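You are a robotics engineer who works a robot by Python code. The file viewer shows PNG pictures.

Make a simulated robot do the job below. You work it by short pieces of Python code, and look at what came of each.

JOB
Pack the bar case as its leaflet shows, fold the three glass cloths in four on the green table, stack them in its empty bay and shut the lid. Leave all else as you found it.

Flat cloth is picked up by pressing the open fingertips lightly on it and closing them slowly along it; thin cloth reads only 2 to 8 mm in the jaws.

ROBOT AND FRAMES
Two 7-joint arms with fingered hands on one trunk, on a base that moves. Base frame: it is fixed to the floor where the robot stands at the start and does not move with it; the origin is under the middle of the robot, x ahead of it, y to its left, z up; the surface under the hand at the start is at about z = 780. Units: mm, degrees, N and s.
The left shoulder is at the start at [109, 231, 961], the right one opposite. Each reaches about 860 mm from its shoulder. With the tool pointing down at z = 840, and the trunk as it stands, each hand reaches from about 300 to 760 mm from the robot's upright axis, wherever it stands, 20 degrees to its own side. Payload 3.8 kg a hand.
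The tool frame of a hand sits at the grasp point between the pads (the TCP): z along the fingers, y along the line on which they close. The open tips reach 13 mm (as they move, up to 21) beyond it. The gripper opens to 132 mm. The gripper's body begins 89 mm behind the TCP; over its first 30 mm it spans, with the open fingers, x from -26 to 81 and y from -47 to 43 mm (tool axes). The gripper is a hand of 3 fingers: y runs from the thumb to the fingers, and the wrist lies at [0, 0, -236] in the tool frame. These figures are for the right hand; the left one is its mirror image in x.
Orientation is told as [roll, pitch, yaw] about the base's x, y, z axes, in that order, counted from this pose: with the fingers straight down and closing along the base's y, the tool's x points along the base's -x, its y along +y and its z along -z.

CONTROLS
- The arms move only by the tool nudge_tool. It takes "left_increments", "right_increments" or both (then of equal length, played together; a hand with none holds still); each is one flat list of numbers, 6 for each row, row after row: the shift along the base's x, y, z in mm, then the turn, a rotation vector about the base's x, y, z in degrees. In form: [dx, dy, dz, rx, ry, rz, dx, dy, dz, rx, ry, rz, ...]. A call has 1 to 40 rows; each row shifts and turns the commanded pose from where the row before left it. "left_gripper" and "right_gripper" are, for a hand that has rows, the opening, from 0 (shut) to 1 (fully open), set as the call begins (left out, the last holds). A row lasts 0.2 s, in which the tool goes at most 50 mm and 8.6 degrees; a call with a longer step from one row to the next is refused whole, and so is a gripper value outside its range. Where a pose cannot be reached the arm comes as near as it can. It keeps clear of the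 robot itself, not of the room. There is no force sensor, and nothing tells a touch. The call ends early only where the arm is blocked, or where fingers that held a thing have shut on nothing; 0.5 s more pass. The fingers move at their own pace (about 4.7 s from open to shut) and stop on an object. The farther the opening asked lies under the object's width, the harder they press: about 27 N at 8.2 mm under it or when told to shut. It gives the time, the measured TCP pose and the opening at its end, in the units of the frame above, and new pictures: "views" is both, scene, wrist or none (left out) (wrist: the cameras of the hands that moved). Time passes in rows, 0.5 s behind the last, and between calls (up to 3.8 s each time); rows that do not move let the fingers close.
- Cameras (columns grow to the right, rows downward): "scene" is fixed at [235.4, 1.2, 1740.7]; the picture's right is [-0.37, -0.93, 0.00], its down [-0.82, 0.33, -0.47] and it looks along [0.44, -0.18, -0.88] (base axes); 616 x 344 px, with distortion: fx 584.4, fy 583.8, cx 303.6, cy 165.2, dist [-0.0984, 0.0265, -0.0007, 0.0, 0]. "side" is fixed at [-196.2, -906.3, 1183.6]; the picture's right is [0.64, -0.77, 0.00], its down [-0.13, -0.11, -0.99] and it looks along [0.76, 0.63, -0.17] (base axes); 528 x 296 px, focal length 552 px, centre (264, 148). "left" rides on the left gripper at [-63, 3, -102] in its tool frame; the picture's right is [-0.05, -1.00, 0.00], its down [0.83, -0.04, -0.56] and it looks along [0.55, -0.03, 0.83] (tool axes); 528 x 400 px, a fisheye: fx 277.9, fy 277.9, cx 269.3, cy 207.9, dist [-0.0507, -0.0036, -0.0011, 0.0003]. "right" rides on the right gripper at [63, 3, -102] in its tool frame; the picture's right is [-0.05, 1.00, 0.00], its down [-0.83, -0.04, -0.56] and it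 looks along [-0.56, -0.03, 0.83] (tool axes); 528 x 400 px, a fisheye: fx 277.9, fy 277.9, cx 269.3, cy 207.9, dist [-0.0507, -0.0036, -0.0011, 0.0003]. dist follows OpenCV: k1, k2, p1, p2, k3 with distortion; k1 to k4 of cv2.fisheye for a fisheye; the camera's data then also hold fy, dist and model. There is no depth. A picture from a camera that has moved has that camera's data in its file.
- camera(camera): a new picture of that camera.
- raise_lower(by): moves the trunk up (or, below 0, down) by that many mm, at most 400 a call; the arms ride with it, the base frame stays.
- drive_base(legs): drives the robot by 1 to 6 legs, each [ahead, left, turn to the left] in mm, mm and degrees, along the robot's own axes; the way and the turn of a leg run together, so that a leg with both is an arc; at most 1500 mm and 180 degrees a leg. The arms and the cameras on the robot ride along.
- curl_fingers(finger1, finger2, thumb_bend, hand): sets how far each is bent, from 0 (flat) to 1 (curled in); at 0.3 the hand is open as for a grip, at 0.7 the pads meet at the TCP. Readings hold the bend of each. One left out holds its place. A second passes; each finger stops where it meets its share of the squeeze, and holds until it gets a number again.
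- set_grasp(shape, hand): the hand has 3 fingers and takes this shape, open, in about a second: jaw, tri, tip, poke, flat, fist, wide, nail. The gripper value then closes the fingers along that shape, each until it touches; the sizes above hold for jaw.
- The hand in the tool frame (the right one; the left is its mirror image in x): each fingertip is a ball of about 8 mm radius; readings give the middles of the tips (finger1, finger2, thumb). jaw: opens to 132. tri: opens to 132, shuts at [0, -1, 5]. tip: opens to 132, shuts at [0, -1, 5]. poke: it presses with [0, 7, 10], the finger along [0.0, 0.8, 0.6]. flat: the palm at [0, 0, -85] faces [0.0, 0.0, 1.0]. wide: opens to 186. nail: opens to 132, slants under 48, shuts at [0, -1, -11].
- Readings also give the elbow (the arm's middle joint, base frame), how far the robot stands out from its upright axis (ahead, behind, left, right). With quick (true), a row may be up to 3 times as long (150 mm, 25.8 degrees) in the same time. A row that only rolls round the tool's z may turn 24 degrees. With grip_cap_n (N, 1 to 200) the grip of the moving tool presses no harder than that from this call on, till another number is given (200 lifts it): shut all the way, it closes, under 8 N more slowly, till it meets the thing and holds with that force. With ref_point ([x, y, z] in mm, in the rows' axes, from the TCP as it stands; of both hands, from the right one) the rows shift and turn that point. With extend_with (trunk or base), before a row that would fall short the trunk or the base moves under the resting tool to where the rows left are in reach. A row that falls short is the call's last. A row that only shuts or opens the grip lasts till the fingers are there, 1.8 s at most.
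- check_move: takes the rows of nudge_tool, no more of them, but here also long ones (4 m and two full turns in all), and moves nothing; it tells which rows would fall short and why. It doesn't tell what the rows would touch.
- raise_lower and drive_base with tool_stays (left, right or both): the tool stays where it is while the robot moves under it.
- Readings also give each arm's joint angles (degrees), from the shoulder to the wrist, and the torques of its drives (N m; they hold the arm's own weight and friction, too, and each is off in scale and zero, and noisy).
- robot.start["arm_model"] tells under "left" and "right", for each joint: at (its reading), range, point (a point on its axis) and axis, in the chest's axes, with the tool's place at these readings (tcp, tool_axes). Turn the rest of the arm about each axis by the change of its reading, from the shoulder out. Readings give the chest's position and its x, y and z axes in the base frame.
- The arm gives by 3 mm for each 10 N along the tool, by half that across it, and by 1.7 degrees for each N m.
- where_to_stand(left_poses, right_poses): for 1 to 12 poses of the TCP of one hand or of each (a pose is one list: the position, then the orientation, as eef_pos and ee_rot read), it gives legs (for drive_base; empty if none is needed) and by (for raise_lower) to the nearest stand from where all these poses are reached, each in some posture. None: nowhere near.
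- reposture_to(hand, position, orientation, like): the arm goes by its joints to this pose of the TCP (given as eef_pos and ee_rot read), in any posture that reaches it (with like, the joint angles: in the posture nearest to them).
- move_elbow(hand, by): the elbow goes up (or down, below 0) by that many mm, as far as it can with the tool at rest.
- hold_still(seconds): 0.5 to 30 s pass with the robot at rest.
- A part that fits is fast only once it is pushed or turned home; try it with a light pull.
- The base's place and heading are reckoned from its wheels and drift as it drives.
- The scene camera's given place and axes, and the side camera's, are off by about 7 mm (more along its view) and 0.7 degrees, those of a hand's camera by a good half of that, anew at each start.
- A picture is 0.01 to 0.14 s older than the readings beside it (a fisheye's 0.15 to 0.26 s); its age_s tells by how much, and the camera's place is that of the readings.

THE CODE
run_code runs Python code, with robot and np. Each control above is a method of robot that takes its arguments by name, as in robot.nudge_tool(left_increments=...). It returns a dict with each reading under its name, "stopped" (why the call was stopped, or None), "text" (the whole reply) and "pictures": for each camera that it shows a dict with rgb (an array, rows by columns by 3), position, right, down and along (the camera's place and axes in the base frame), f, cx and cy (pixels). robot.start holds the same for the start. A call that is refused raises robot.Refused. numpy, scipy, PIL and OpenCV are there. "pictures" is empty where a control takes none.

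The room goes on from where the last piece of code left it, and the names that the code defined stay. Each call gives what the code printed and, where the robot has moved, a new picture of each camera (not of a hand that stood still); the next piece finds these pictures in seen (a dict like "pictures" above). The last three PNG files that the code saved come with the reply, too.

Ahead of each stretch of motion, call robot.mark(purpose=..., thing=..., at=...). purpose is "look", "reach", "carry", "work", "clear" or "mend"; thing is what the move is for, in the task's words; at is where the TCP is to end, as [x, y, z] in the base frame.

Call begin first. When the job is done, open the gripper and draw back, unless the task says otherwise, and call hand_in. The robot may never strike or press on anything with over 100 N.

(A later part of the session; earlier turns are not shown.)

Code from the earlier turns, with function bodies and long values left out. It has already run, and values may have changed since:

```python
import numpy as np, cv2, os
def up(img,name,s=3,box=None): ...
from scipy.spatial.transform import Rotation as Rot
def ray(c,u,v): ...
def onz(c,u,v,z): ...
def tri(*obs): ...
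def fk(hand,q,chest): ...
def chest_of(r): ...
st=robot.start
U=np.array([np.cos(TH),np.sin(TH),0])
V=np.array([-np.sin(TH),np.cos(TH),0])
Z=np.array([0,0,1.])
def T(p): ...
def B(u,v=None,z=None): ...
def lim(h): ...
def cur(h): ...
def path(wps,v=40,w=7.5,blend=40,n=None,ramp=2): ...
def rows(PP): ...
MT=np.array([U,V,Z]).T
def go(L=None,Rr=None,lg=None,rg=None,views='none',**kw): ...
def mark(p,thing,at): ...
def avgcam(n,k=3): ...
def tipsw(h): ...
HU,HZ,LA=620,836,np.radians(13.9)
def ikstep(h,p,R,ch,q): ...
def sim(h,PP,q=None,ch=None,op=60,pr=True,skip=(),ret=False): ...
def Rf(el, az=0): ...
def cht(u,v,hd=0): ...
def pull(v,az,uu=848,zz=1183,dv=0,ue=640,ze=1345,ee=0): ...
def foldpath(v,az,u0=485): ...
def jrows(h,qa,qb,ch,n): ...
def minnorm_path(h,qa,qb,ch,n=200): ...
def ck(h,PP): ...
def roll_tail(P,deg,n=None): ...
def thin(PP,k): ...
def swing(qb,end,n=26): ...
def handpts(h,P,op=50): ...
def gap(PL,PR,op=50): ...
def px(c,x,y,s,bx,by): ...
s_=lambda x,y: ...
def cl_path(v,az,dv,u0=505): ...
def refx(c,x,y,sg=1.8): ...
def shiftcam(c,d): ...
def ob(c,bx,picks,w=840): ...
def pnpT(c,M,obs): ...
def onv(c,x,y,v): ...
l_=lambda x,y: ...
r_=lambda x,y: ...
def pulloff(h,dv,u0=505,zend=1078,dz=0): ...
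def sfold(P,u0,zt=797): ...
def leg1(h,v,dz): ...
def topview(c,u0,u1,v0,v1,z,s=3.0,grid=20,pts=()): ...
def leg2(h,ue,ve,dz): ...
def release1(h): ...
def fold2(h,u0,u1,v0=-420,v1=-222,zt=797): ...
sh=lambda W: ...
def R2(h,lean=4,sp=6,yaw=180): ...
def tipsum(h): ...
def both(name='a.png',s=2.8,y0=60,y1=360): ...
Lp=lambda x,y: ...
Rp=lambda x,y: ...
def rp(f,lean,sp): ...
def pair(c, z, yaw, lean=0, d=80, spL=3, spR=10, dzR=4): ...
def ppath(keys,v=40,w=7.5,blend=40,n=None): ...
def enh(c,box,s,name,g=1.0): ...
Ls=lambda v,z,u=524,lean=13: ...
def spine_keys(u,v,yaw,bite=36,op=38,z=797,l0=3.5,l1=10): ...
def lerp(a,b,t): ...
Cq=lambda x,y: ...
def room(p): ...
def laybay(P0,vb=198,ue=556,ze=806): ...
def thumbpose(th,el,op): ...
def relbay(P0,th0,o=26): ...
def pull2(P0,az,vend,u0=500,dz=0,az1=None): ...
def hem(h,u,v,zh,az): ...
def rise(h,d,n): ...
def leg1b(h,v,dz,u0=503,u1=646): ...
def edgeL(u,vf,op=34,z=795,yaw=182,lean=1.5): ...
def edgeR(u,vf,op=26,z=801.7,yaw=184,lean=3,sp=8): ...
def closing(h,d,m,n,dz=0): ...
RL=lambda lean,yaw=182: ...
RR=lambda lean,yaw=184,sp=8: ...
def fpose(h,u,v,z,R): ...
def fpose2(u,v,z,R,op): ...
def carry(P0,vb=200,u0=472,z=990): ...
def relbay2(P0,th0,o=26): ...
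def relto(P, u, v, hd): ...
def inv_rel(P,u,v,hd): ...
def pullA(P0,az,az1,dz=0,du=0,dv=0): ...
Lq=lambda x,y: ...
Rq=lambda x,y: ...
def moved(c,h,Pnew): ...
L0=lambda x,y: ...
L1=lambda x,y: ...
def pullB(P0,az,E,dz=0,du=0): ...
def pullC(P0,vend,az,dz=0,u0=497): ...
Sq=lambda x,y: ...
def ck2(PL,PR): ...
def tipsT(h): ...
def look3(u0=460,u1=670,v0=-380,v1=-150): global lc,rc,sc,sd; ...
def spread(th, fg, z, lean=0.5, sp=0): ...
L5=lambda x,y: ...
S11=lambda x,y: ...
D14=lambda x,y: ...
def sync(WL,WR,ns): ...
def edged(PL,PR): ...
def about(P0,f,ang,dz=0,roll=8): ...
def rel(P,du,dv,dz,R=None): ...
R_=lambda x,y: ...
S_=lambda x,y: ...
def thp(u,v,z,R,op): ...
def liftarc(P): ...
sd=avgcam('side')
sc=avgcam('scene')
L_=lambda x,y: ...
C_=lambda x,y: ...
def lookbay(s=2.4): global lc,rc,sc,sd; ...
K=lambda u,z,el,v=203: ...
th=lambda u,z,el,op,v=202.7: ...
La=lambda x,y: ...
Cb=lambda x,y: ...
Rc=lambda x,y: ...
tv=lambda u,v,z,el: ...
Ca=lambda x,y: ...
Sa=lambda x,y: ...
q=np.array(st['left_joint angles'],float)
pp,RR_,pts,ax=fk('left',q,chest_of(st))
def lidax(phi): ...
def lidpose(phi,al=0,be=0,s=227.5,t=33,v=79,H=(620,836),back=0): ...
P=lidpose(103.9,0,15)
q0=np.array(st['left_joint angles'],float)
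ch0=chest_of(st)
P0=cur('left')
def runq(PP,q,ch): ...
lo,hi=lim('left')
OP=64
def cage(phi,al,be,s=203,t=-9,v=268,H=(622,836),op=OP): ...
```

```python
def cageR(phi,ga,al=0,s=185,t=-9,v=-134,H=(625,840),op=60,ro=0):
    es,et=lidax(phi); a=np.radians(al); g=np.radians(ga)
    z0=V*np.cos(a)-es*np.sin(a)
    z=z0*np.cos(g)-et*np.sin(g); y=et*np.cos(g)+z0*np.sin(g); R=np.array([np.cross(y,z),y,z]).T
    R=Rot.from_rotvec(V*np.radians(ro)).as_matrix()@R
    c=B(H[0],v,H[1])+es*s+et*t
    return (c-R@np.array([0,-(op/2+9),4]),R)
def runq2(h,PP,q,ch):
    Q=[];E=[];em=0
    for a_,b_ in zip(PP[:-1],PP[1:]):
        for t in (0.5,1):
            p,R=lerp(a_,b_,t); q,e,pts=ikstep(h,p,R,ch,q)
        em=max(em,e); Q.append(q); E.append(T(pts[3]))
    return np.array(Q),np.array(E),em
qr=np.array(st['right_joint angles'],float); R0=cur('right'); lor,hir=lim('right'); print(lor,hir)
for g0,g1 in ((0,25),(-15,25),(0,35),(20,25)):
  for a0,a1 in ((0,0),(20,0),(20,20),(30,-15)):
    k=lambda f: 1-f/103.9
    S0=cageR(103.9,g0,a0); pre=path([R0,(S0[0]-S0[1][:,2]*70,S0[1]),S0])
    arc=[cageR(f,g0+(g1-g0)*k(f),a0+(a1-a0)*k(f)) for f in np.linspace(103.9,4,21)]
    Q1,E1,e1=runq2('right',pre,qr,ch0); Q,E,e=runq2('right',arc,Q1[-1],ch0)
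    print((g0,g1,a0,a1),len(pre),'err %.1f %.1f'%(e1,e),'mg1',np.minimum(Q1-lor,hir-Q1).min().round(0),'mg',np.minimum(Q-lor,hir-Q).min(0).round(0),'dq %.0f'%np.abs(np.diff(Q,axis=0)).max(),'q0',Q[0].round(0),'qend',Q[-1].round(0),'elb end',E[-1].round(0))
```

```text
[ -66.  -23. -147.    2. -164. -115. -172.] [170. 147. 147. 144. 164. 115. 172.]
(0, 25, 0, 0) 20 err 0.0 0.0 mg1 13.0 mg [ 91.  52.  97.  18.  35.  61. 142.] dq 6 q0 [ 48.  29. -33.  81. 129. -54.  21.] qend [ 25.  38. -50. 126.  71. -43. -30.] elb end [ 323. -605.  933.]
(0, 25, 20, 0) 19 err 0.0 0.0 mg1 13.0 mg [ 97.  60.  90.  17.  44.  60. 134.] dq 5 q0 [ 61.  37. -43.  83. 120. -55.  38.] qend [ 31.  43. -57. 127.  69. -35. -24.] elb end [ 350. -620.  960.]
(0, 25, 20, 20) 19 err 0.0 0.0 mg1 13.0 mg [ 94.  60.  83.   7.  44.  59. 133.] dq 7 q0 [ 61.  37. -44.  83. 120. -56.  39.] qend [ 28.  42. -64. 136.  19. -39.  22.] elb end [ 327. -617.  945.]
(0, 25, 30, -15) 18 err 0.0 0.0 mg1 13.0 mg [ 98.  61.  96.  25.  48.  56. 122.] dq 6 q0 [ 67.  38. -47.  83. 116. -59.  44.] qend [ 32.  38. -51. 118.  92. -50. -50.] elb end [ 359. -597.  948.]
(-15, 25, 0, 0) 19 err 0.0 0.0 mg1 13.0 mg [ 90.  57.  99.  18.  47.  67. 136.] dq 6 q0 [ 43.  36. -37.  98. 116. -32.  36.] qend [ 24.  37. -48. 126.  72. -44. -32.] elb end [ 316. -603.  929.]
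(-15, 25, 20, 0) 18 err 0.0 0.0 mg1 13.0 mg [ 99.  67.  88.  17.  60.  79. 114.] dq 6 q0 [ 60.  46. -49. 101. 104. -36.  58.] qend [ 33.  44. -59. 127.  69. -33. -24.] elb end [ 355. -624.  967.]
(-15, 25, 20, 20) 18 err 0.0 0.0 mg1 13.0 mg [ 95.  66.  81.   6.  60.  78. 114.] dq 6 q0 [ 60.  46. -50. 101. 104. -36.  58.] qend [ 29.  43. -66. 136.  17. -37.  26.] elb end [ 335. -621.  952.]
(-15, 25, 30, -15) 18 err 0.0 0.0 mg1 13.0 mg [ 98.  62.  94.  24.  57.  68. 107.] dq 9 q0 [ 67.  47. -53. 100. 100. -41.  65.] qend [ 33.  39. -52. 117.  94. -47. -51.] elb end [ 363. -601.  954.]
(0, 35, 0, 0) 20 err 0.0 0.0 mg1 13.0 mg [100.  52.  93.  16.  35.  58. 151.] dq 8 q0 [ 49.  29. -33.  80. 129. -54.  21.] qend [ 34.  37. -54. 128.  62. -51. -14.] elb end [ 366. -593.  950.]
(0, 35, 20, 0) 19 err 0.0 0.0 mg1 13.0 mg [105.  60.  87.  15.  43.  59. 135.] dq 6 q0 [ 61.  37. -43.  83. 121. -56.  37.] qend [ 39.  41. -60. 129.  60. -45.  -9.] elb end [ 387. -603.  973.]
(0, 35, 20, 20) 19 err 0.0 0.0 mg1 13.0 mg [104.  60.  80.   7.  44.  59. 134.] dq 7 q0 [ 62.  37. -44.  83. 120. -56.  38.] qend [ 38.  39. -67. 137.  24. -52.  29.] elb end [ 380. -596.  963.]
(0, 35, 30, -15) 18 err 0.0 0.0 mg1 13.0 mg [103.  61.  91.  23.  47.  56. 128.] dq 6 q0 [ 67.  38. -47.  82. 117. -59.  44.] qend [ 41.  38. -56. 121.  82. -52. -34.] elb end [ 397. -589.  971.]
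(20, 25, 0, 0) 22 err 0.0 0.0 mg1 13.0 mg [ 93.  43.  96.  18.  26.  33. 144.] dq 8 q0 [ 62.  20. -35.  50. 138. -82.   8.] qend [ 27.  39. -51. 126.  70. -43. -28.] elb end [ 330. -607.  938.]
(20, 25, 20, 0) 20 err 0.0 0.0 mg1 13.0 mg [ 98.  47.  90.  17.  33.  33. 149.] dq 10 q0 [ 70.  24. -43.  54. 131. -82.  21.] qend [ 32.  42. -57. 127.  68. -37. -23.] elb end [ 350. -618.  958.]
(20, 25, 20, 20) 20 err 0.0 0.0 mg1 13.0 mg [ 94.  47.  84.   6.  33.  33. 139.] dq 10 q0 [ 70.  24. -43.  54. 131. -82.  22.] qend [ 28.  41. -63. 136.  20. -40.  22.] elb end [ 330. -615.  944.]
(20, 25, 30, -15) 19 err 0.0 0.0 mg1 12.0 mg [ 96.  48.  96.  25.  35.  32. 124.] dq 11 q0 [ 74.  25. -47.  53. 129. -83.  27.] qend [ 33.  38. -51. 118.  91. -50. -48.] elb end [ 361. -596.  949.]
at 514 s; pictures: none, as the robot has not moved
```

```python
OPR=72
def cg(phi,**k):
    x=1-phi/103.9; return cageR(phi,15+10*x,12-8*x,op=OPR,**k)
S0=cg(103.9,t=-15)
pre=(S0[0]-V*70,S0[1])
PR=path([R0,pre])
print(len(PR),T(S0[0]),T(pre[0]))
qe=sim('right',PR,op=OPR); sim('right',[pre,lerp(pre,S0,.5),S0],q=qe,op=OPR)
PL=path([P0,(B(495,225,975),Rf(-85)),(B(430,350,1030),Rf(-85))],n=12,blend=50)
sim('left',PL,op=132)
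print(ck2(PL,PR))
for P in PR[::3]: print(T(P[0]),T(P[0]-P[1][:,2]*236))
LA0=LA; q=qe
for f in np.linspace(103.9,5,8):
    LA=np.radians(f-90); P=cg(f,t=-15); print(round(f),end=' '); q=sim('right',[cg(min(103.9,f+14),t=-15),lerp(cg(min(103.9,f+14),t=-15),P,.5),P],q=q,op=OPR,skip=('lid','clasp'))
    X,rr=handpts('right',P,OPR); Xl,rl=handpts('left',PL[-1],132); print('    lid gap R',(room(X@MT)['lid']-rr).min().round(1),'L',(room(Xl@MT)['lid']-rl).min().round(0))
LA=LA0
```

```text
19 [ 697.7 -126.4 1010.9] [ 697.7 -196.4 1010.9]
right 18 rows err 0.0 q [ 62.  31. -38.  56. 136. -83.  20.] elb [ 489. -526. 1048.] margin [80. 54. 76. 54. 28. 13. 47.] dq 9 {'lid': (29, 'fing', 18), 'leaf': (31, 'fing', 18)}
right 2 rows err 0.0 q [ 65.  24. -40.  53. 134. -77.  21.] elb [ 501. -482. 1049.] margin [105.  47. 107.  51.  29.  35. 151.] dq 4 {'lid': (3, 'fing', 2), 'leaf': (31, 'fing', 2)}
left 12 rows err 0.0 q [ 105.  133. -101.  118.  102.  -83.    4.] elb [ 110.  341. 1271.] margin [ 64.  14.  36.  14.  62.  32. 130.] dq 4 {}
every row is in reach
left fingertips at the last pose, as now bent (base frame): [[516.0, 240.0, 1027.0], [521.0, 264.0, 1027.0], [465.0, 263.0, 1023.0]]
right fingertips at the last pose, as now bent (base frame): [[668.0, -324.0, 1016.0], [661.0, -328.0, 993.0], [622.0, -330.0, 1017.0]]
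[ 664.9 -399.8 1009.8] [ 750.7 -425.7 1228.1]
[ 669.  -374.3 1009.9] [ 732.7 -434.4 1229.1]
[ 675.2 -336.2 1010.2] [ 714.4 -449.6 1213.4]
[ 681.3 -298.1 1010.4] [ 709.7 -460.5 1179.2]
[ 687.5 -259.9 1010.6] [ 720.1 -459.8 1131.7]
[ 693.6 -221.8 1010.8] [ 745.  -442.2 1077.8]
[ 697.7 -196.4 1010.9] [ 768.4 -419.4 1042.3]
104 right 2 rows err 0.0 q [ 65.  24. -40.  53. 134. -77.  21.] elb [ 501. -482. 1049.] margin [105.  47. 107.  51.  30.  38. 151.] dq 0 {'leaf': (31, 'fing', 2)}
    lid gap R 3.0 L 155.0
90 right 2 rows err 0.0 q [ 59.  30. -39.  75. 128. -68.  18.] elb [ 481. -524. 1032.] margin [108.  50. 107.  63.  33.  43. 152.] dq 10 {}
    lid gap R 2.1 L 111.0
76 right 2 rows err 0.0 q [ 54.  34. -39.  91. 122. -61.  14.] elb [ 461. -554. 1020.] margin [113.  55. 108.  53.  39.  50. 156.] dq 8 {}
    lid gap R 1.5 L 63.0
62 right 2 rows err 0.0 q [ 50.  37. -40. 104. 114. -55.  10.] elb [ 441. -576. 1010.] margin [116.  59. 107.  40.  46.  57. 160.] dq 6 {}
    lid gap R 1.1 L 27.0
47 right 2 rows err 0.0 q [ 45.  40. -43. 115. 103. -50.   5.] elb [ 420. -594.  999.] margin [111.  62. 104.  29.  55.  62. 165.] dq 5 {}
    lid gap R 0.8 L 25.0
33 right 2 rows err 0.0 q [ 41.  42. -47. 123.  90. -45.  -0.] elb [ 398. -607.  987.] margin [107.  64. 100.  21.  67.  67. 170.] dq 7 {}
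    lid gap R 0.7 L 49.0
19 right 2 rows err 0.0 q [ 36.  42. -51. 128.  75. -41.  -7.] elb [ 372. -614.  971.] margin [102.  65.  96.  16.  81.  72. 165.] dq 8 {}
    lid gap R 0.6 L 91.0
5 right 2 rows err 0.0 q [ 30.  42. -56. 129.  61. -37. -15.] elb [ 343. -616.  952.] margin [ 96.  65.  91.  15.  96.  76. 157.] dq 7 {'case': (0, 'fing', 2)}
    lid gap R 0.6 L 122.0
at 514 s; pictures: scene, side
```

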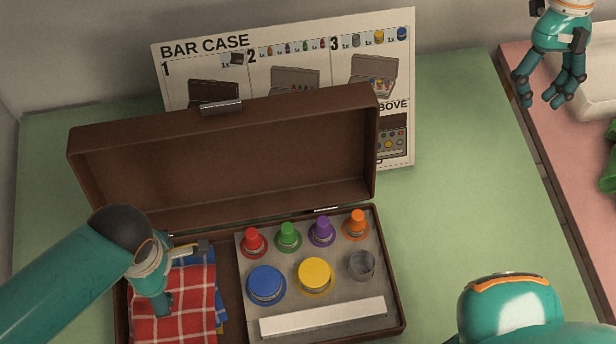

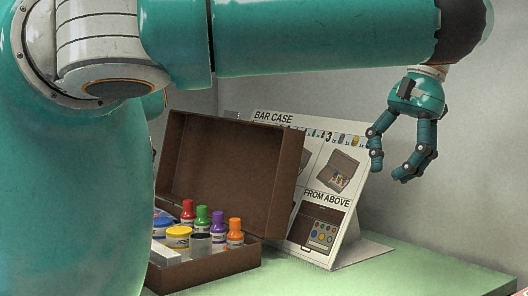

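```python
PL=path([P0,(B(495,225,980),Rf(-85)),(B(432,362,1055),Rf(-85))],n=13,blend=50)
sim('left',PL,op=132)
for f in (62,50,40):
    LA=np.radians(f-90); Xl,rl=handpts('left',PL[-1],132); print((room(Xl@MT)['lid']-rl).min().round(0))
LA=LA0
t=ck2(PL,PR); assert 'every row' in t
mark('reach','lid',S0[0])
r=go(PL,PR,lg=1.0,rg=round(OPR/132,3))
rc=avgcam('right'); sc=avgcam('scene'); sd=avgcam('side'); lc=avgcam('left')
up(rc['rgb'],'a.png',2.6); up(sc['rgb'],'b.png',3,(100,0,520,344))
```

```text
left 13 rows err 0.0 q [107. 133. -98. 115. 103. -88.   2.] elb [ 114.  342. 1270.] margin [ 63.  14.  36.  14.  61.  27. 130.] dq 4 {}
46.0
43.0
55.0
t 518.3 stopped None
left T [ 432.   361.9 1054.7] rpy [4.7, 0.1, -101.7] w 131.7 q [113.0, 133.6, -101.1, 114.6, 101.8, -90.4, 2.1] elbowT [ 115.5  345.2 1258.1]
right T [ 697.1 -196.6 1011.9] rpy [-64.3, 71.7, -149.3] w 70.6 q [61.3, 30.2, -34.3, 57.4, 132.6, -83.4, 21.8] elbowT [ 488.1 -524.  1041. ]
chestT [ 174.7 -193.  1182.1] bow 7.6 base [145.8, -225.3, -11.1] out [630.0, 280.0, 620.0, 410.0] travel [-479.0, 2.0]
   left off [ 0.  -0.1 -0.3] [ 0.2  0.3 -0.2]
   right off [-0.6 -0.2  1. ] [-0.2 -0.1  0.1]
at 518 s; pictures: scene, right, left, side, a.png, b.png
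```

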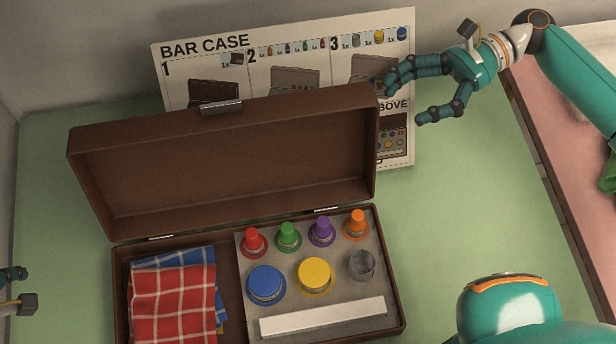

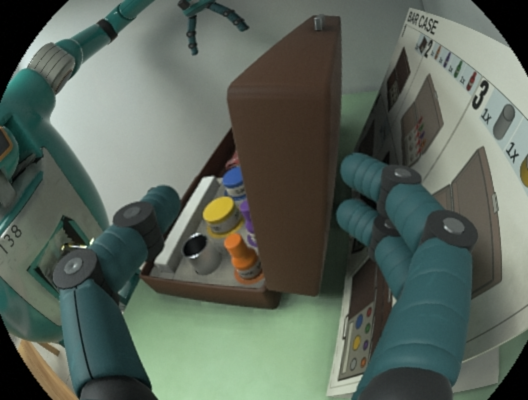

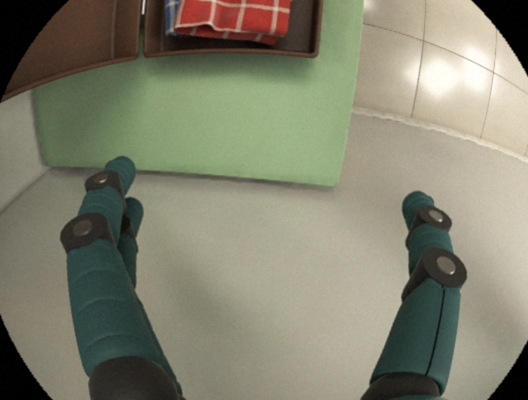

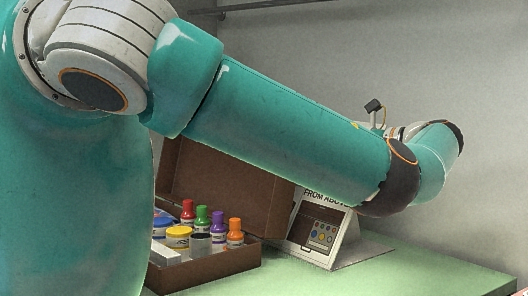

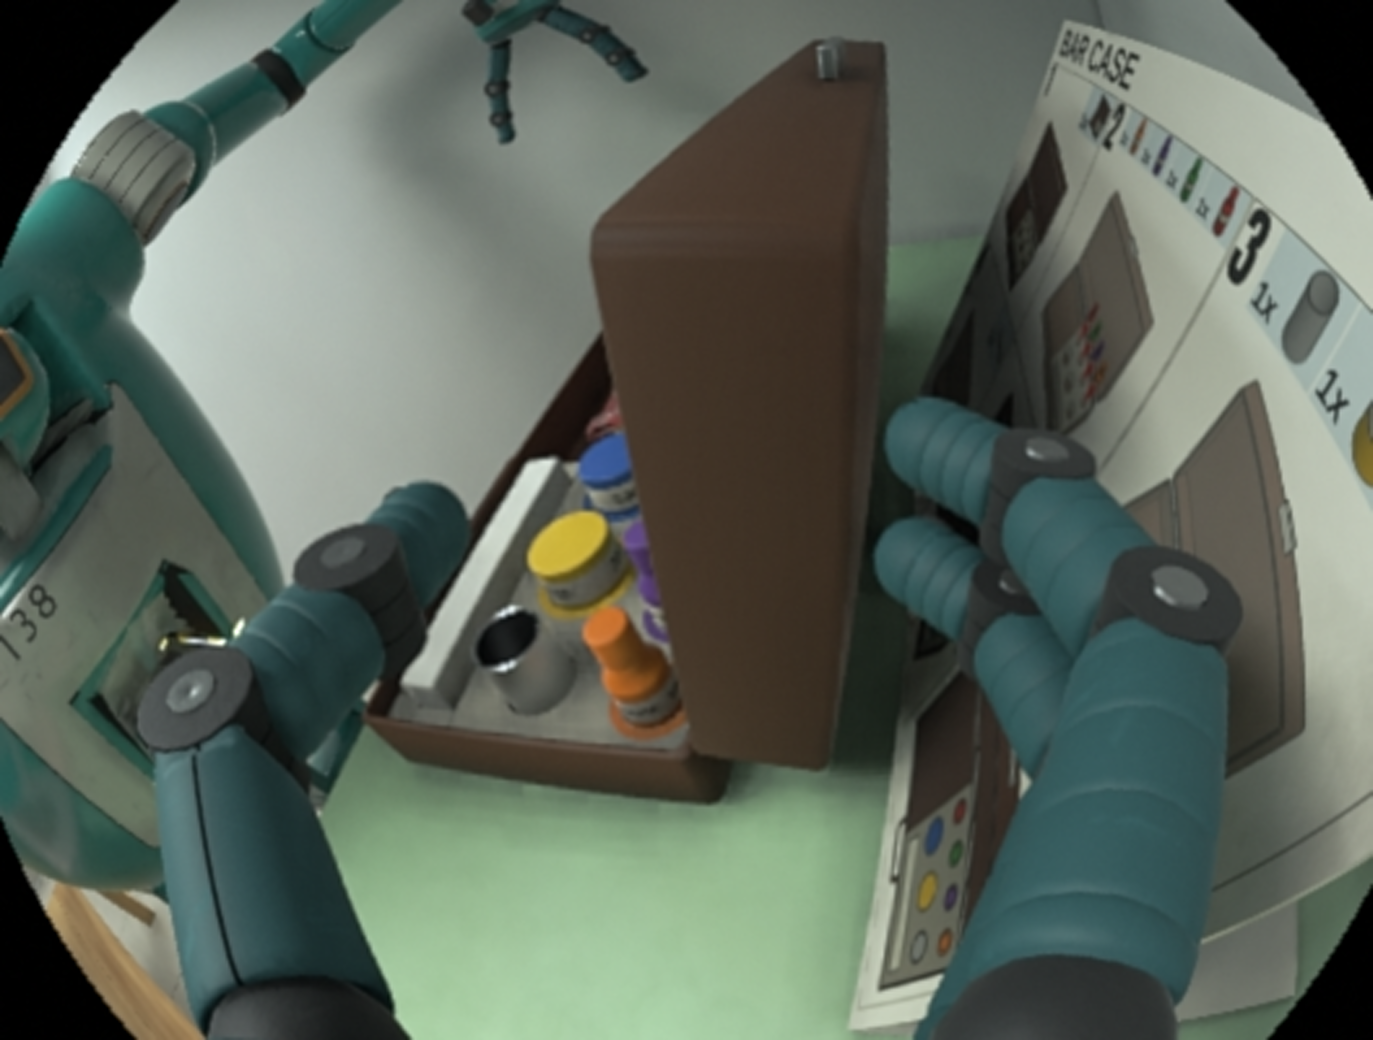

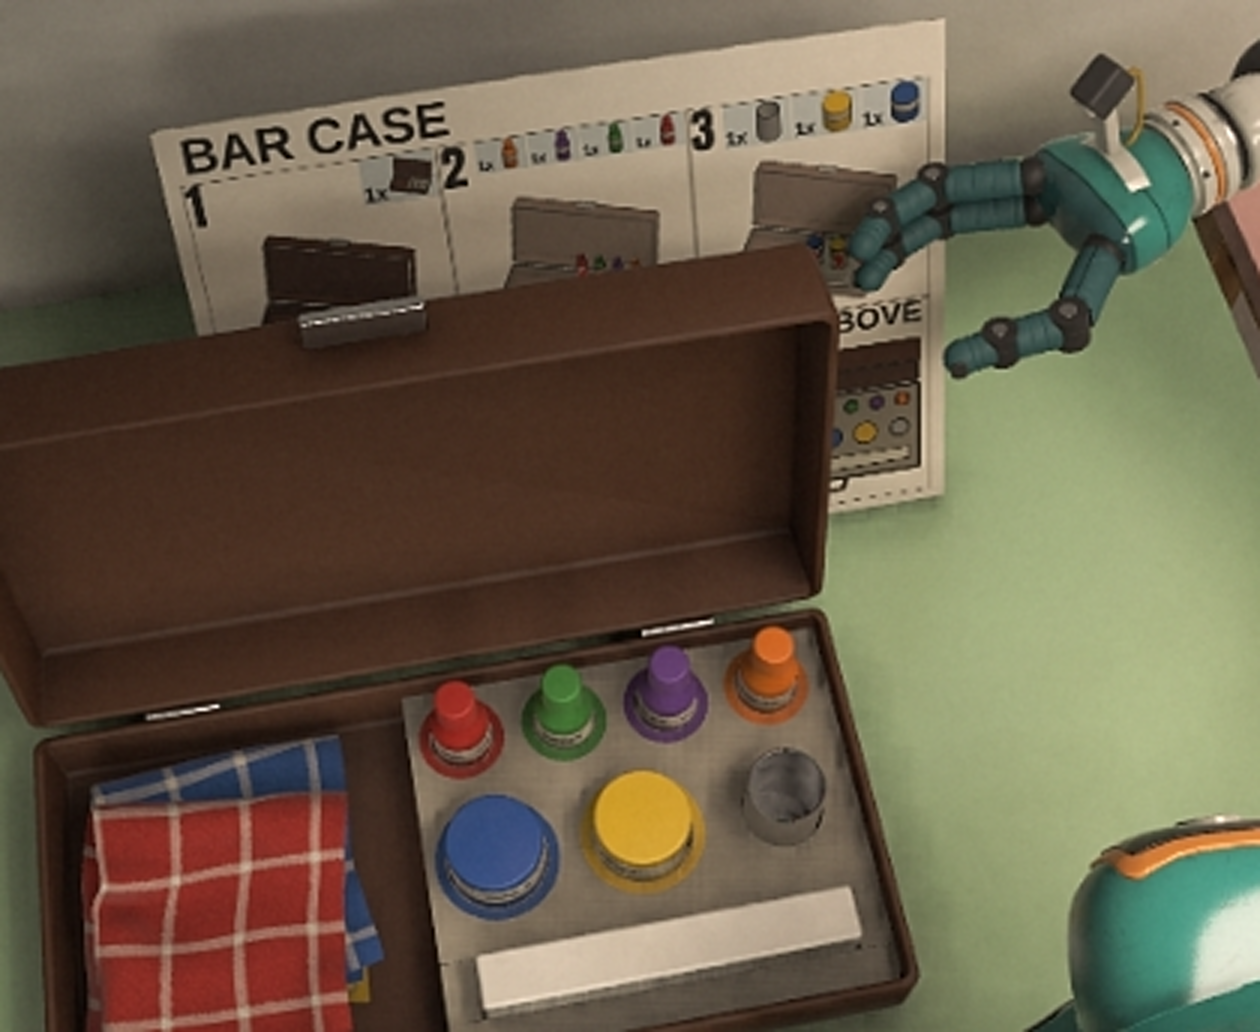

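```python
def onv(c,x,y,v):
    d=ray(c,x,y); p=np.array(c['position']); return p+d*(v-p@V)/(d@V)
Ra=lambda x,y: px(rc,x,y,2.6,0,0); Cb=lambda x,y: px(sc,x,y,3,100,0)
for nm,o in [('rim front',Ra(592,258)),('top front',Ra(850,262)),('rim mid',Ra(640,490)),('rim back',Ra(695,750)),('top back',Ra(826,767)),('case near top',Ra(367,718)),('case rim mid',Ra(540,742)),('case rim far',Ra(688,752)),('case bottom far',Ra(715,801)),('case bottom near',Ra(418,763))]:
    print(nm,[T(onv(*o,v)) for v in(-140,-145)])
for nm,obs in [('lid rim front corner',(Ra(593,243),Cb(836,312))),('orange cap',(Ra(605,627),Cb(775,644))),('yellow top',(Ra(570,541),Cb(643,816))),('jigger',(Ra(508,640),Cb(787,787))),('case near corner',(Ra(367,714),Cb(915,975)))]:
    X,e=tri(*obs); print(nm,T(X),e)
up(rc['rgb'],'a.png',7,(130,240,340,320)); up(rc['rgb'],'b.png',7,(210,0,400,130))
```

```text
rim front [array([ 673.1, -140. , 1043.3]), array([ 675.9, -145. , 1044.8])]
top front [array([ 726.6, -140. , 1029.6]), array([ 727.5, -145. , 1031.5])]
rim mid [array([ 657.2, -140. ,  977.5]), array([ 660.6, -145. ,  981.4])]
rim back [array([ 621.6, -140. ,  837.1]), array([ 626.3, -145. ,  846.2])]
top back [array([ 676.2, -140. ,  825.9]), array([ 678.9, -145. ,  835.4])]
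case near top [array([ 405.4, -140. ,  835. ]), array([ 418.1, -145. ,  844.1])]
case rim mid [array([ 537.9, -140. ,  833.4]), array([ 545.7, -145. ,  842.6])]
case rim far [array([ 617.5, -140. ,  835. ]), array([ 622.3, -145. ,  844.1])]
case bottom far [array([ 613.1, -140. ,  785.7]), array([ 618.1, -145. ,  796.6])]
case bottom near [array([ 408.2, -140. ,  784.5]), array([ 420.8, -145. ,  795.5])]
lid rim front corner [ 674.3 -143.1 1046.4] [2.1, 2.1]
orange cap [ 581.  -104.4  875.4] [2.3, 2.3]
yellow top [509.6 -17.5 848.5] [3.6, 3.6]
jigger [507.8 -95.5 854.8] [2.4, 2.4]
case near corner [ 401.9 -139.8  835.1] [3.0, 3.0]
at 518 s; pictures: a.png, b.png
```

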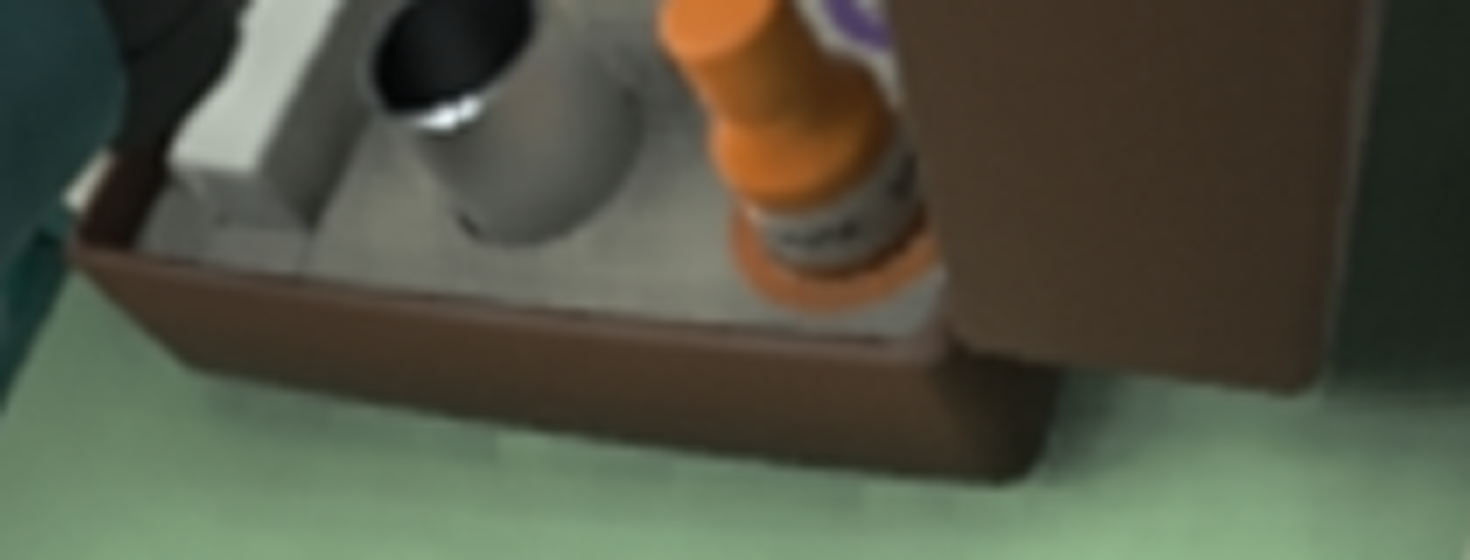

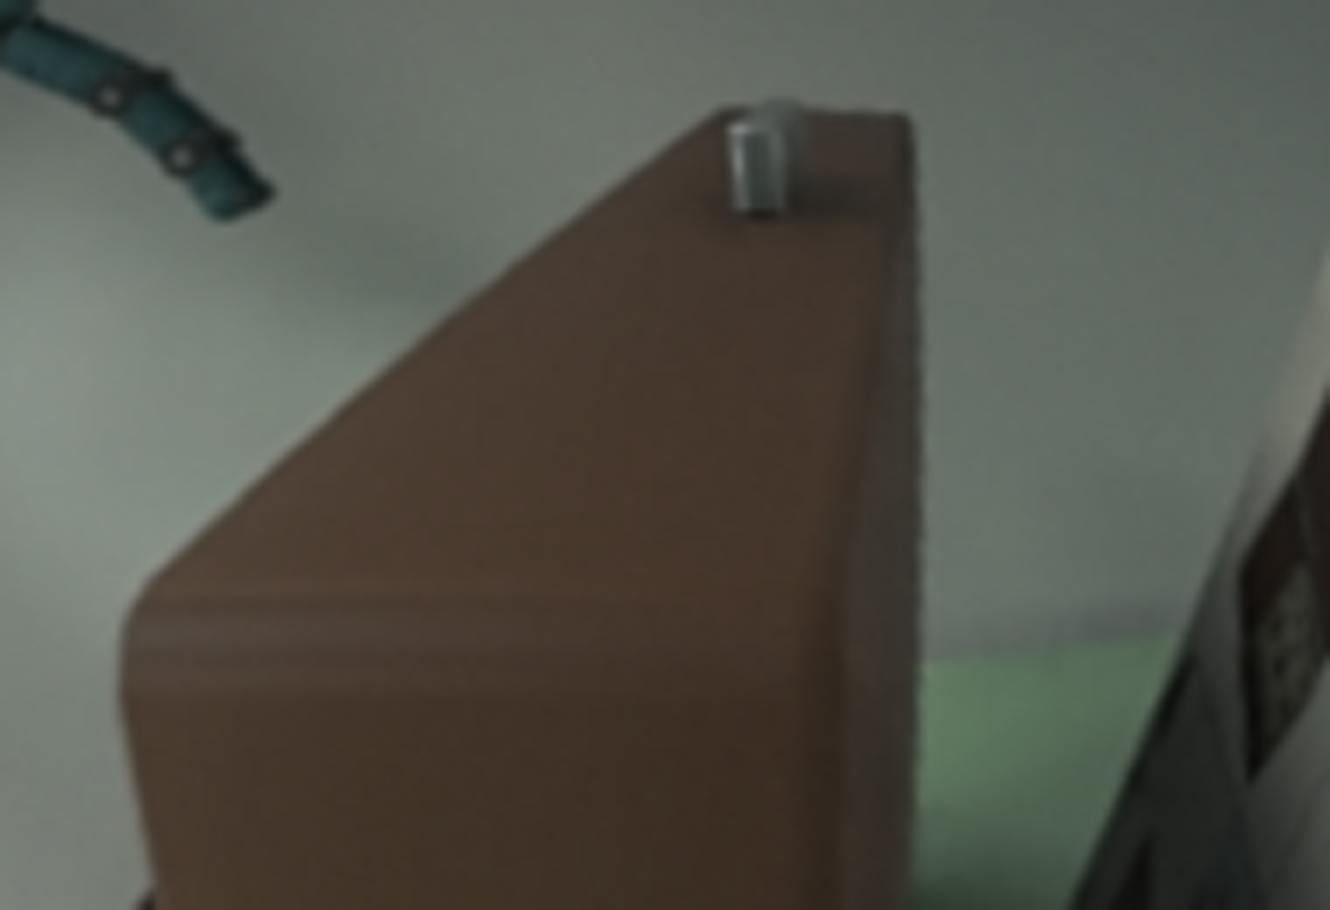

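```python
OPR=70.6; HR=(621,835.5)
def cg(phi,t=-9,v=-127):
    x=1-phi/104; return cageR(phi,15+10*x,12-8*x,op=OPR,t=t,v=v,H=HR)
R0=cur('right'); S0=cg(104,t=-14.5)
E=path([R0,(S0[0]-V*35,S0[1]),S0],n=6,blend=10)
fs=[102.5,99.5,95.5,91,86,81,76,71.5,67,62.5,58,54,51,50]
A=[cg(f,t=-14.5+5.5*min(1,(104-f)/20)) for f in fs]
PR=E+A
LA=LA0; sim('right',PR,op=OPR,skip=('lid',)); t=robot.check_move(right_increments=rows(PR))['text']; print(t[:100]); assert 'every row' in t
es,et=lidax(104); Hh=B(HR[0],0,HR[1])
for P in E:
    o=[P[0]+P[1]@np.array(x)-Hh for x in st['right_fingertips']]; print([(round(x@es),round(x@et,1),round(x@V)) for x in o])
```

```text
right 20 rows err 0.0 q [ 45.  37. -40. 113. 102. -53.   8.] elb [ 423. -579.  987.] margin [106.  45. 107.  31.  32.  32. 150.] dq 6 {'leaf': (32, 'fing', 6)}
every row is in reach
right fingertips at the last pose, as now bent (base frame): [[524.0, -203.0, 
[(198, np.float64(72.3), -177), (175, np.float64(72.7), -184), (190, np.float64(-12.4), -203)]
[(197, np.float64(72.0), -171), (174, np.float64(72.4), -177), (190, np.float64(-12.7), -197)]
[(195, np.float64(71.5), -158), (172, np.float64(71.8), -165), (188, np.float64(-13.3), -184)]
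[(193, np.float64(70.7), -139), (170, np.float64(71.0), -145), (185, np.float64(-14.1), -165)]
[(192, np.float64(70.5), -120), (169, np.float64(70.8), -126), (184, np.float64(-14.3), -146)]
[(192, np.float64(70.5), -107), (169, np.float64(70.8), -113), (184, np.float64(-14.3), -133)]
[(192, np.float64(70.5), -100), (169, np.float64(70.8), -107), (184, np.float64(-14.3), -126)]
at 518 s; pictures: scene, side
```

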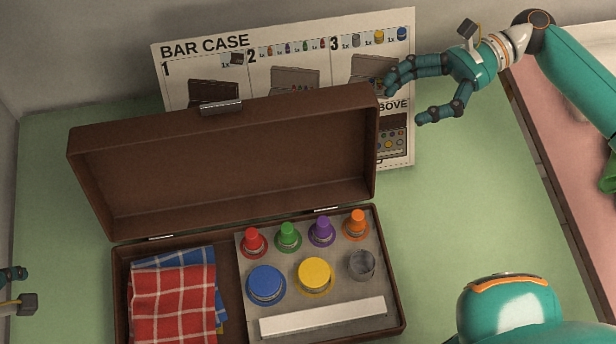

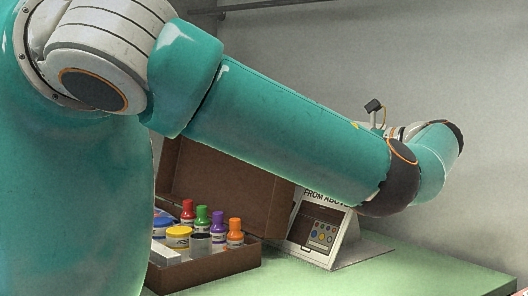

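```python
mark('reach','lid',S0[0])
r=go(None,E)
rc=avgcam('right'); up(rc['rgb'],'a.png',2.6)
```

```text
t 519.9 stopped None
right T [ 694.8 -120.3 1005.8] rpy [-64.8, 71.7, -149.7] w 70.6 q [64.0, 21.9, -35.8, 54.6, 128.8, -77.8, 22.4] elbowT [ 498.  -476.3 1037.2]
chestT [ 174.8 -193.  1182.1] bow 7.6 base [145.8, -225.3, -11.1] out [620.0, 280.0, 620.0, 360.0] travel [-479.0, 2.0]
   right off [ 1.  -0.7 -0.6] [-0.1 -0.1  0.1]
at 520 s; pictures: scene, right, side, a.png
```

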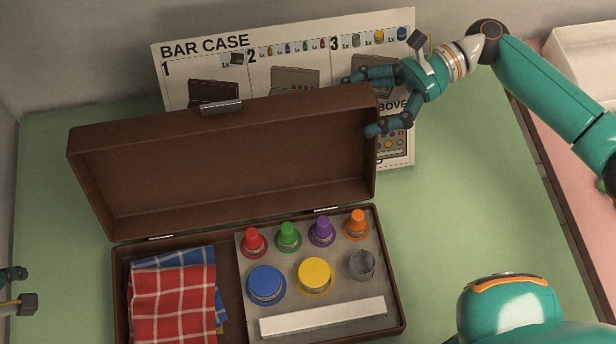

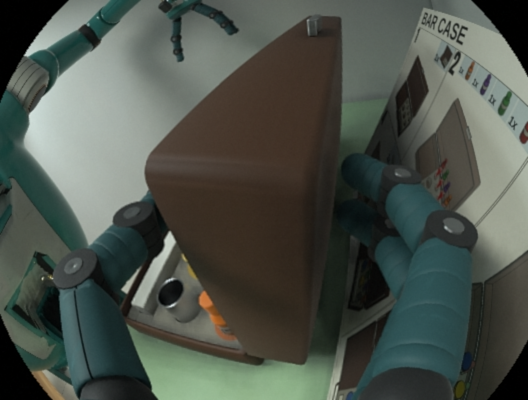

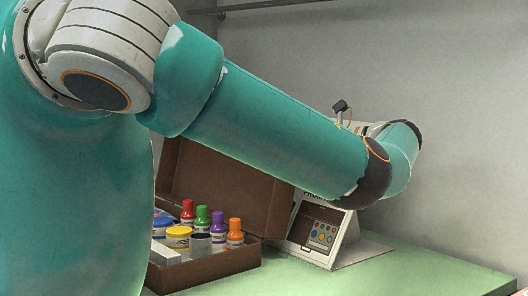

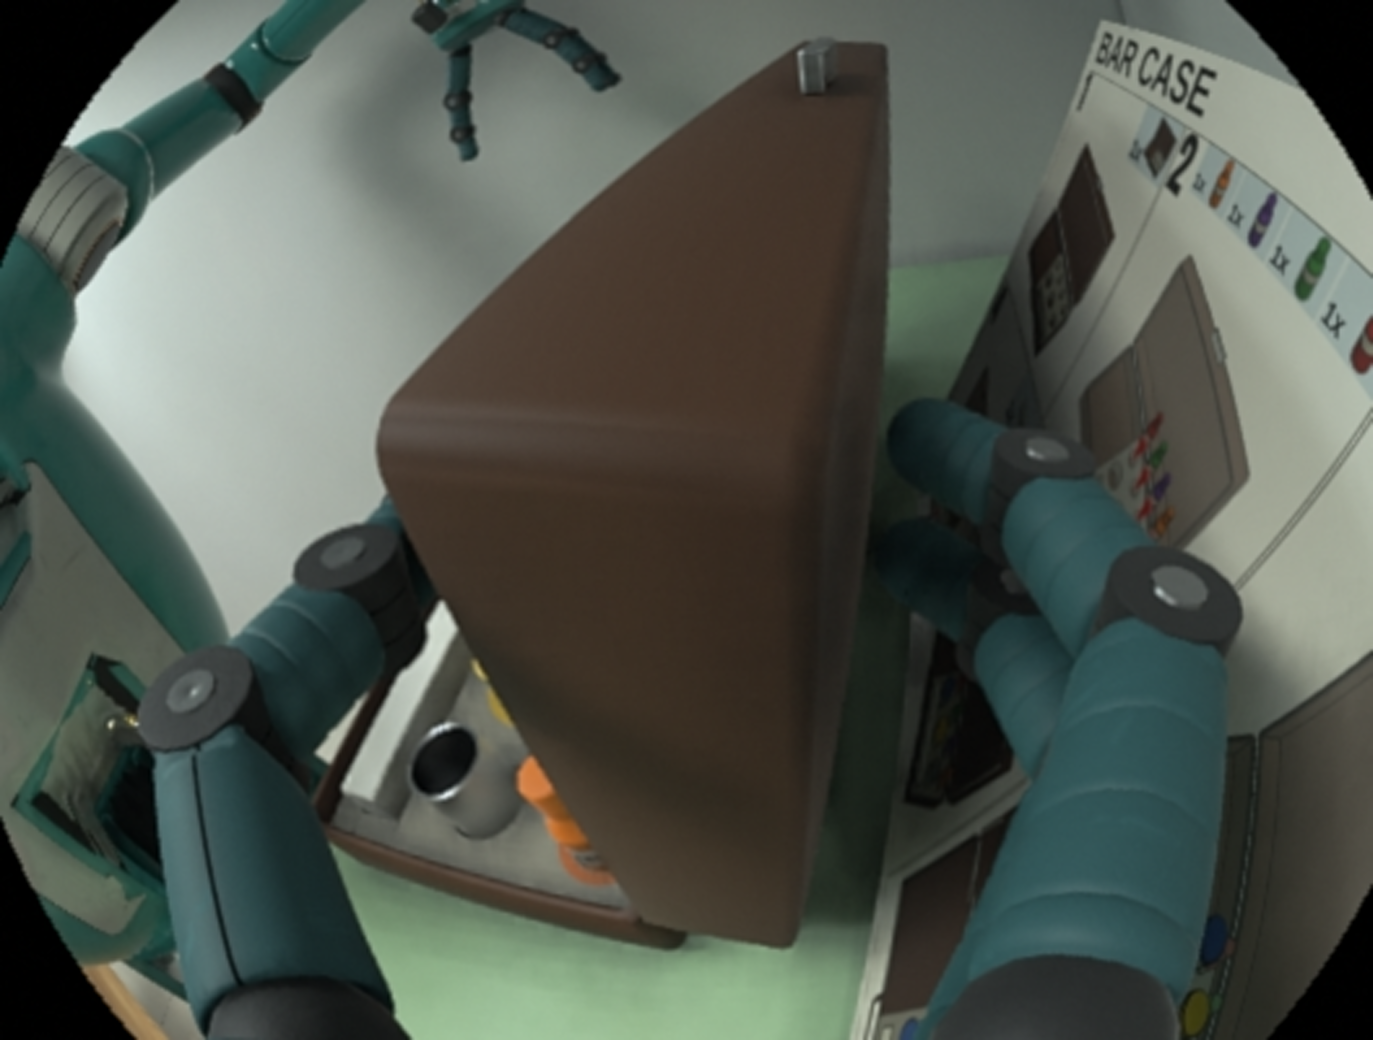

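```python
PR=[cur('right')]+A
mark('work','lid',PR[-1][0])
r=go(None,PR)
rc=avgcam('right'); sc=avgcam('scene'); sd=avgcam('side')
up(rc['rgb'],'a.png',2.6); up(sc['rgb'],'b.png',5,(140,0,430,215))
```

```text
t 523.2 stopped None
right T [ 528.4 -115.7  997.4] rpy [61.1, 49.3, -23.0] w 71.6 q [44.9, 36.6, -39.6, 113.1, 102.3, -53.5, 7.0] elbowT [ 421.  -579.6  985.9]
chestT [ 174.2 -193.  1182.4] bow 7.5 base [145.8, -225.3, -11.1] out [440.0, 280.0, 620.0, 460.0] travel [-479.0, 2.0]
   right off [-0.7 -0.1 -0.4] [ 0.3 -0.2  0.2]
at 523 s; pictures: scene, right, side, a.png, b.png
```

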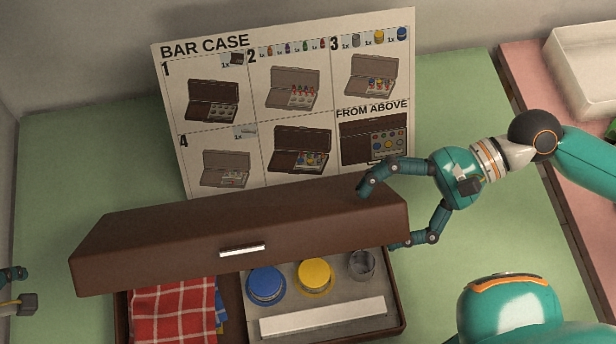

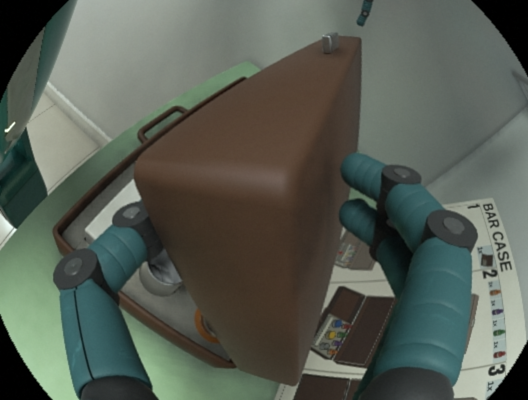

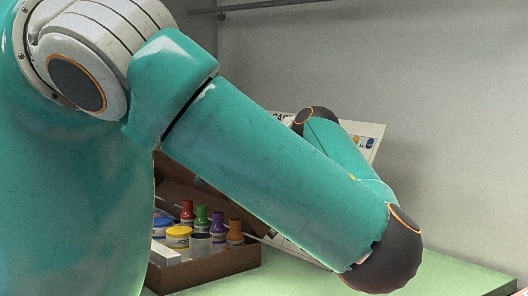

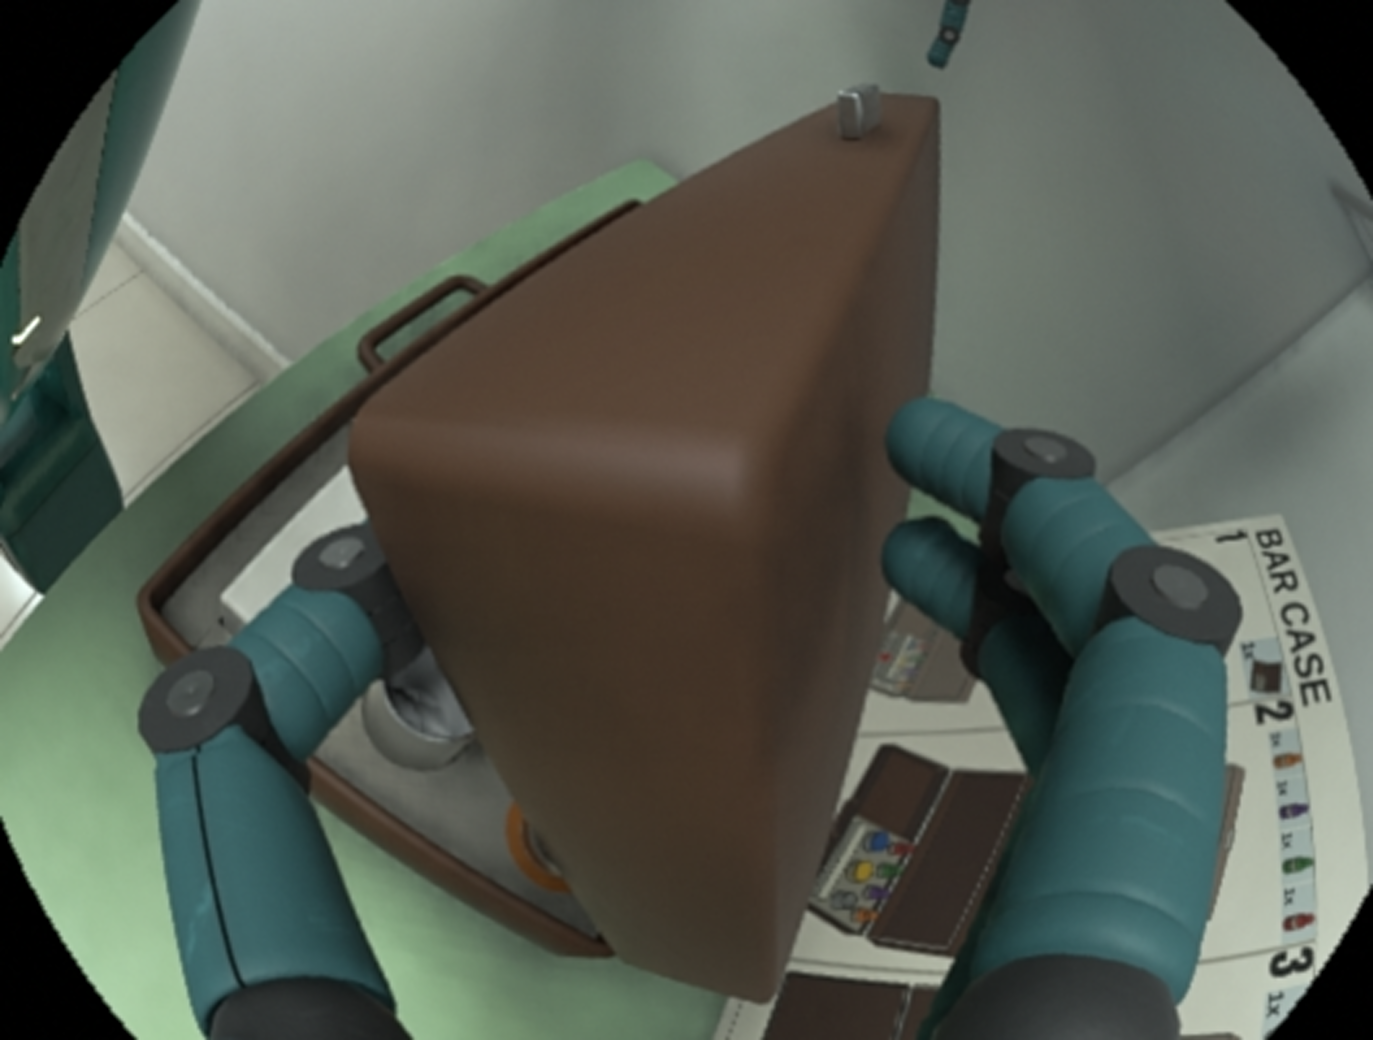

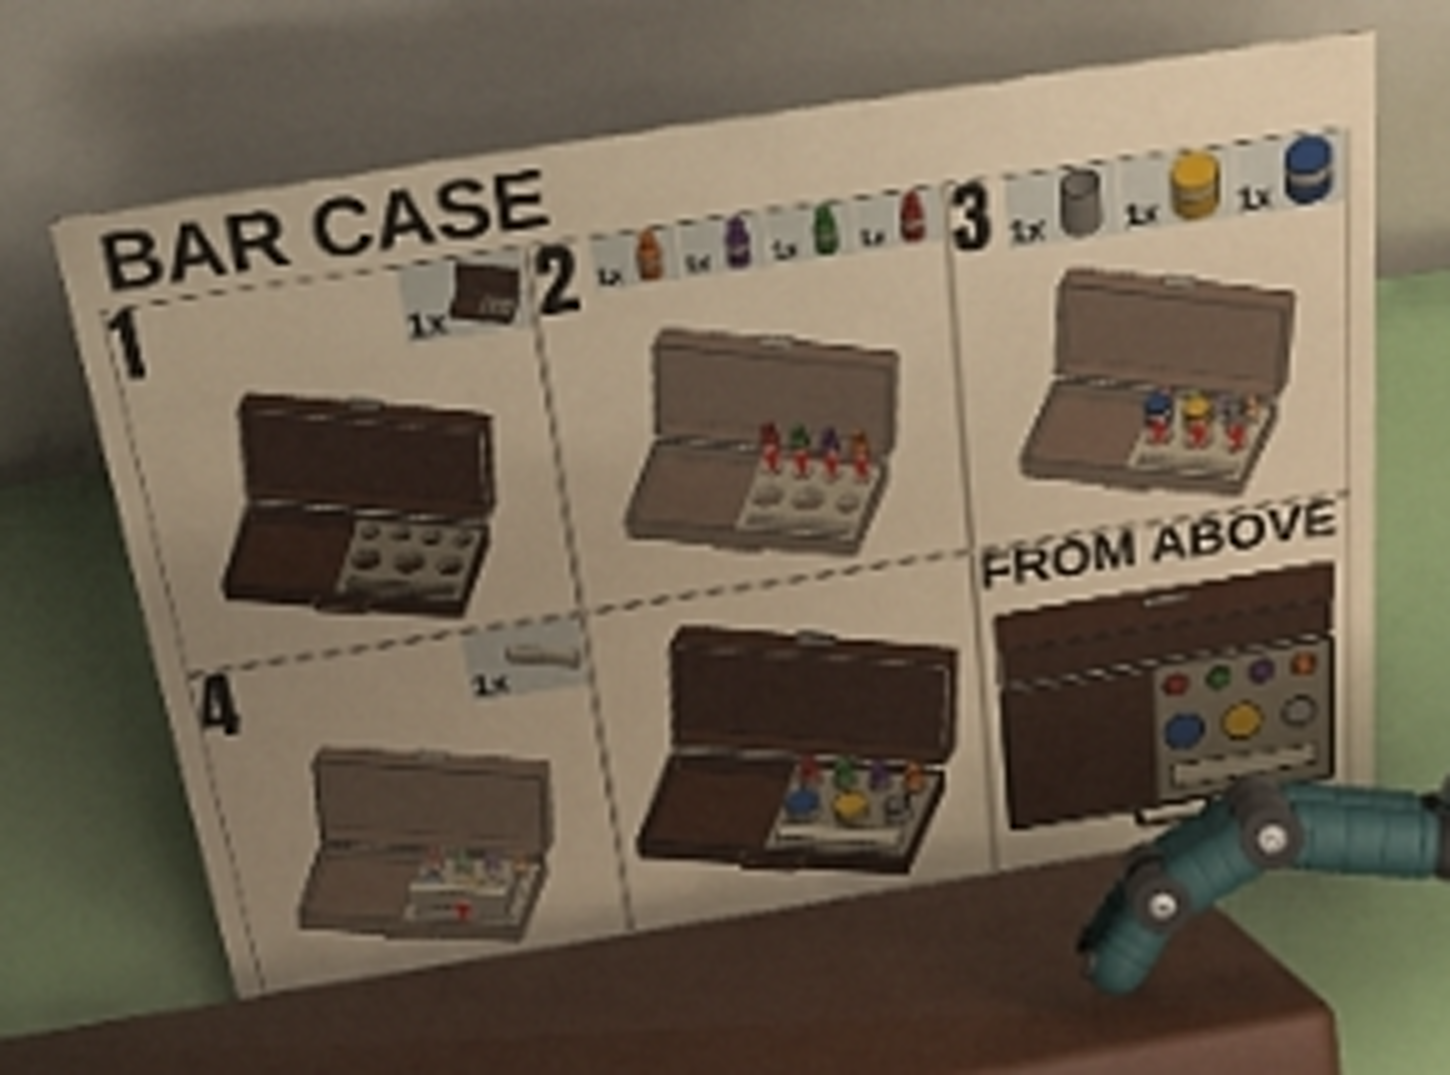

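```python
Ra=lambda x,y: px(rc,x,y,2.6,0,0)
pts={nm:T(onv(*o,-140)) for nm,o in [('rim front',Ra(352,472)),('rim mid',Ra(480,742)),('rim back',Ra(612,950)),('top front',Ra(762,520)),('top back',Ra(775,998)),('case rim',Ra(450,868)),('case rim 2',Ra(575,943))]}
print(pts)
d=pts['rim front']-pts['rim back']; phi=np.degrees(np.arctan2(d[2],-d[0])); print(phi, np.degrees(np.arctan2(pts['rim front'][2]-HR[1],HR[0]-pts['rim front'][0])))
es,et=lidax(phi); o=[x-Hh for x in tipsw('right')]; print([(round(x@es),round(float(x@et),1),round(x@V)) for x in o]); print(st['right_fingertips'])
print([k for k in st if 'torq' in k], st.get('right_joint torques'))
```

```text
{'rim front': array([ 482.7, -140. ,  991.2]), 'rim mid': array([ 526.4, -140. ,  937.3]), 'rim back': array([ 621.2, -140. ,  822.1]), 'top front': array([ 529.7, -140. , 1032.6]), 'top back': array([ 670.9, -140. ,  863.5]), 'case rim': array([ 554.5, -140. ,  803.7]), 'case rim 2': array([ 614.5, -140. ,  799.8])}
50.6960516565484 48.39742503166925
[(194, 69.5, -95), (171, 71.0, -98), (185, -12.9, -127)]
[[12.5, 43.0, 4.6], [-11.5, 44.1, 4.4], [-0.3, -45.0, 4.3]]
['left_joint torques', 'right_joint torques'] [15.54, 2.98, 5.35, 3.98, 0.71, 0.5, 0.03]
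at 523 s; pictures: none, as the robot has not moved
```

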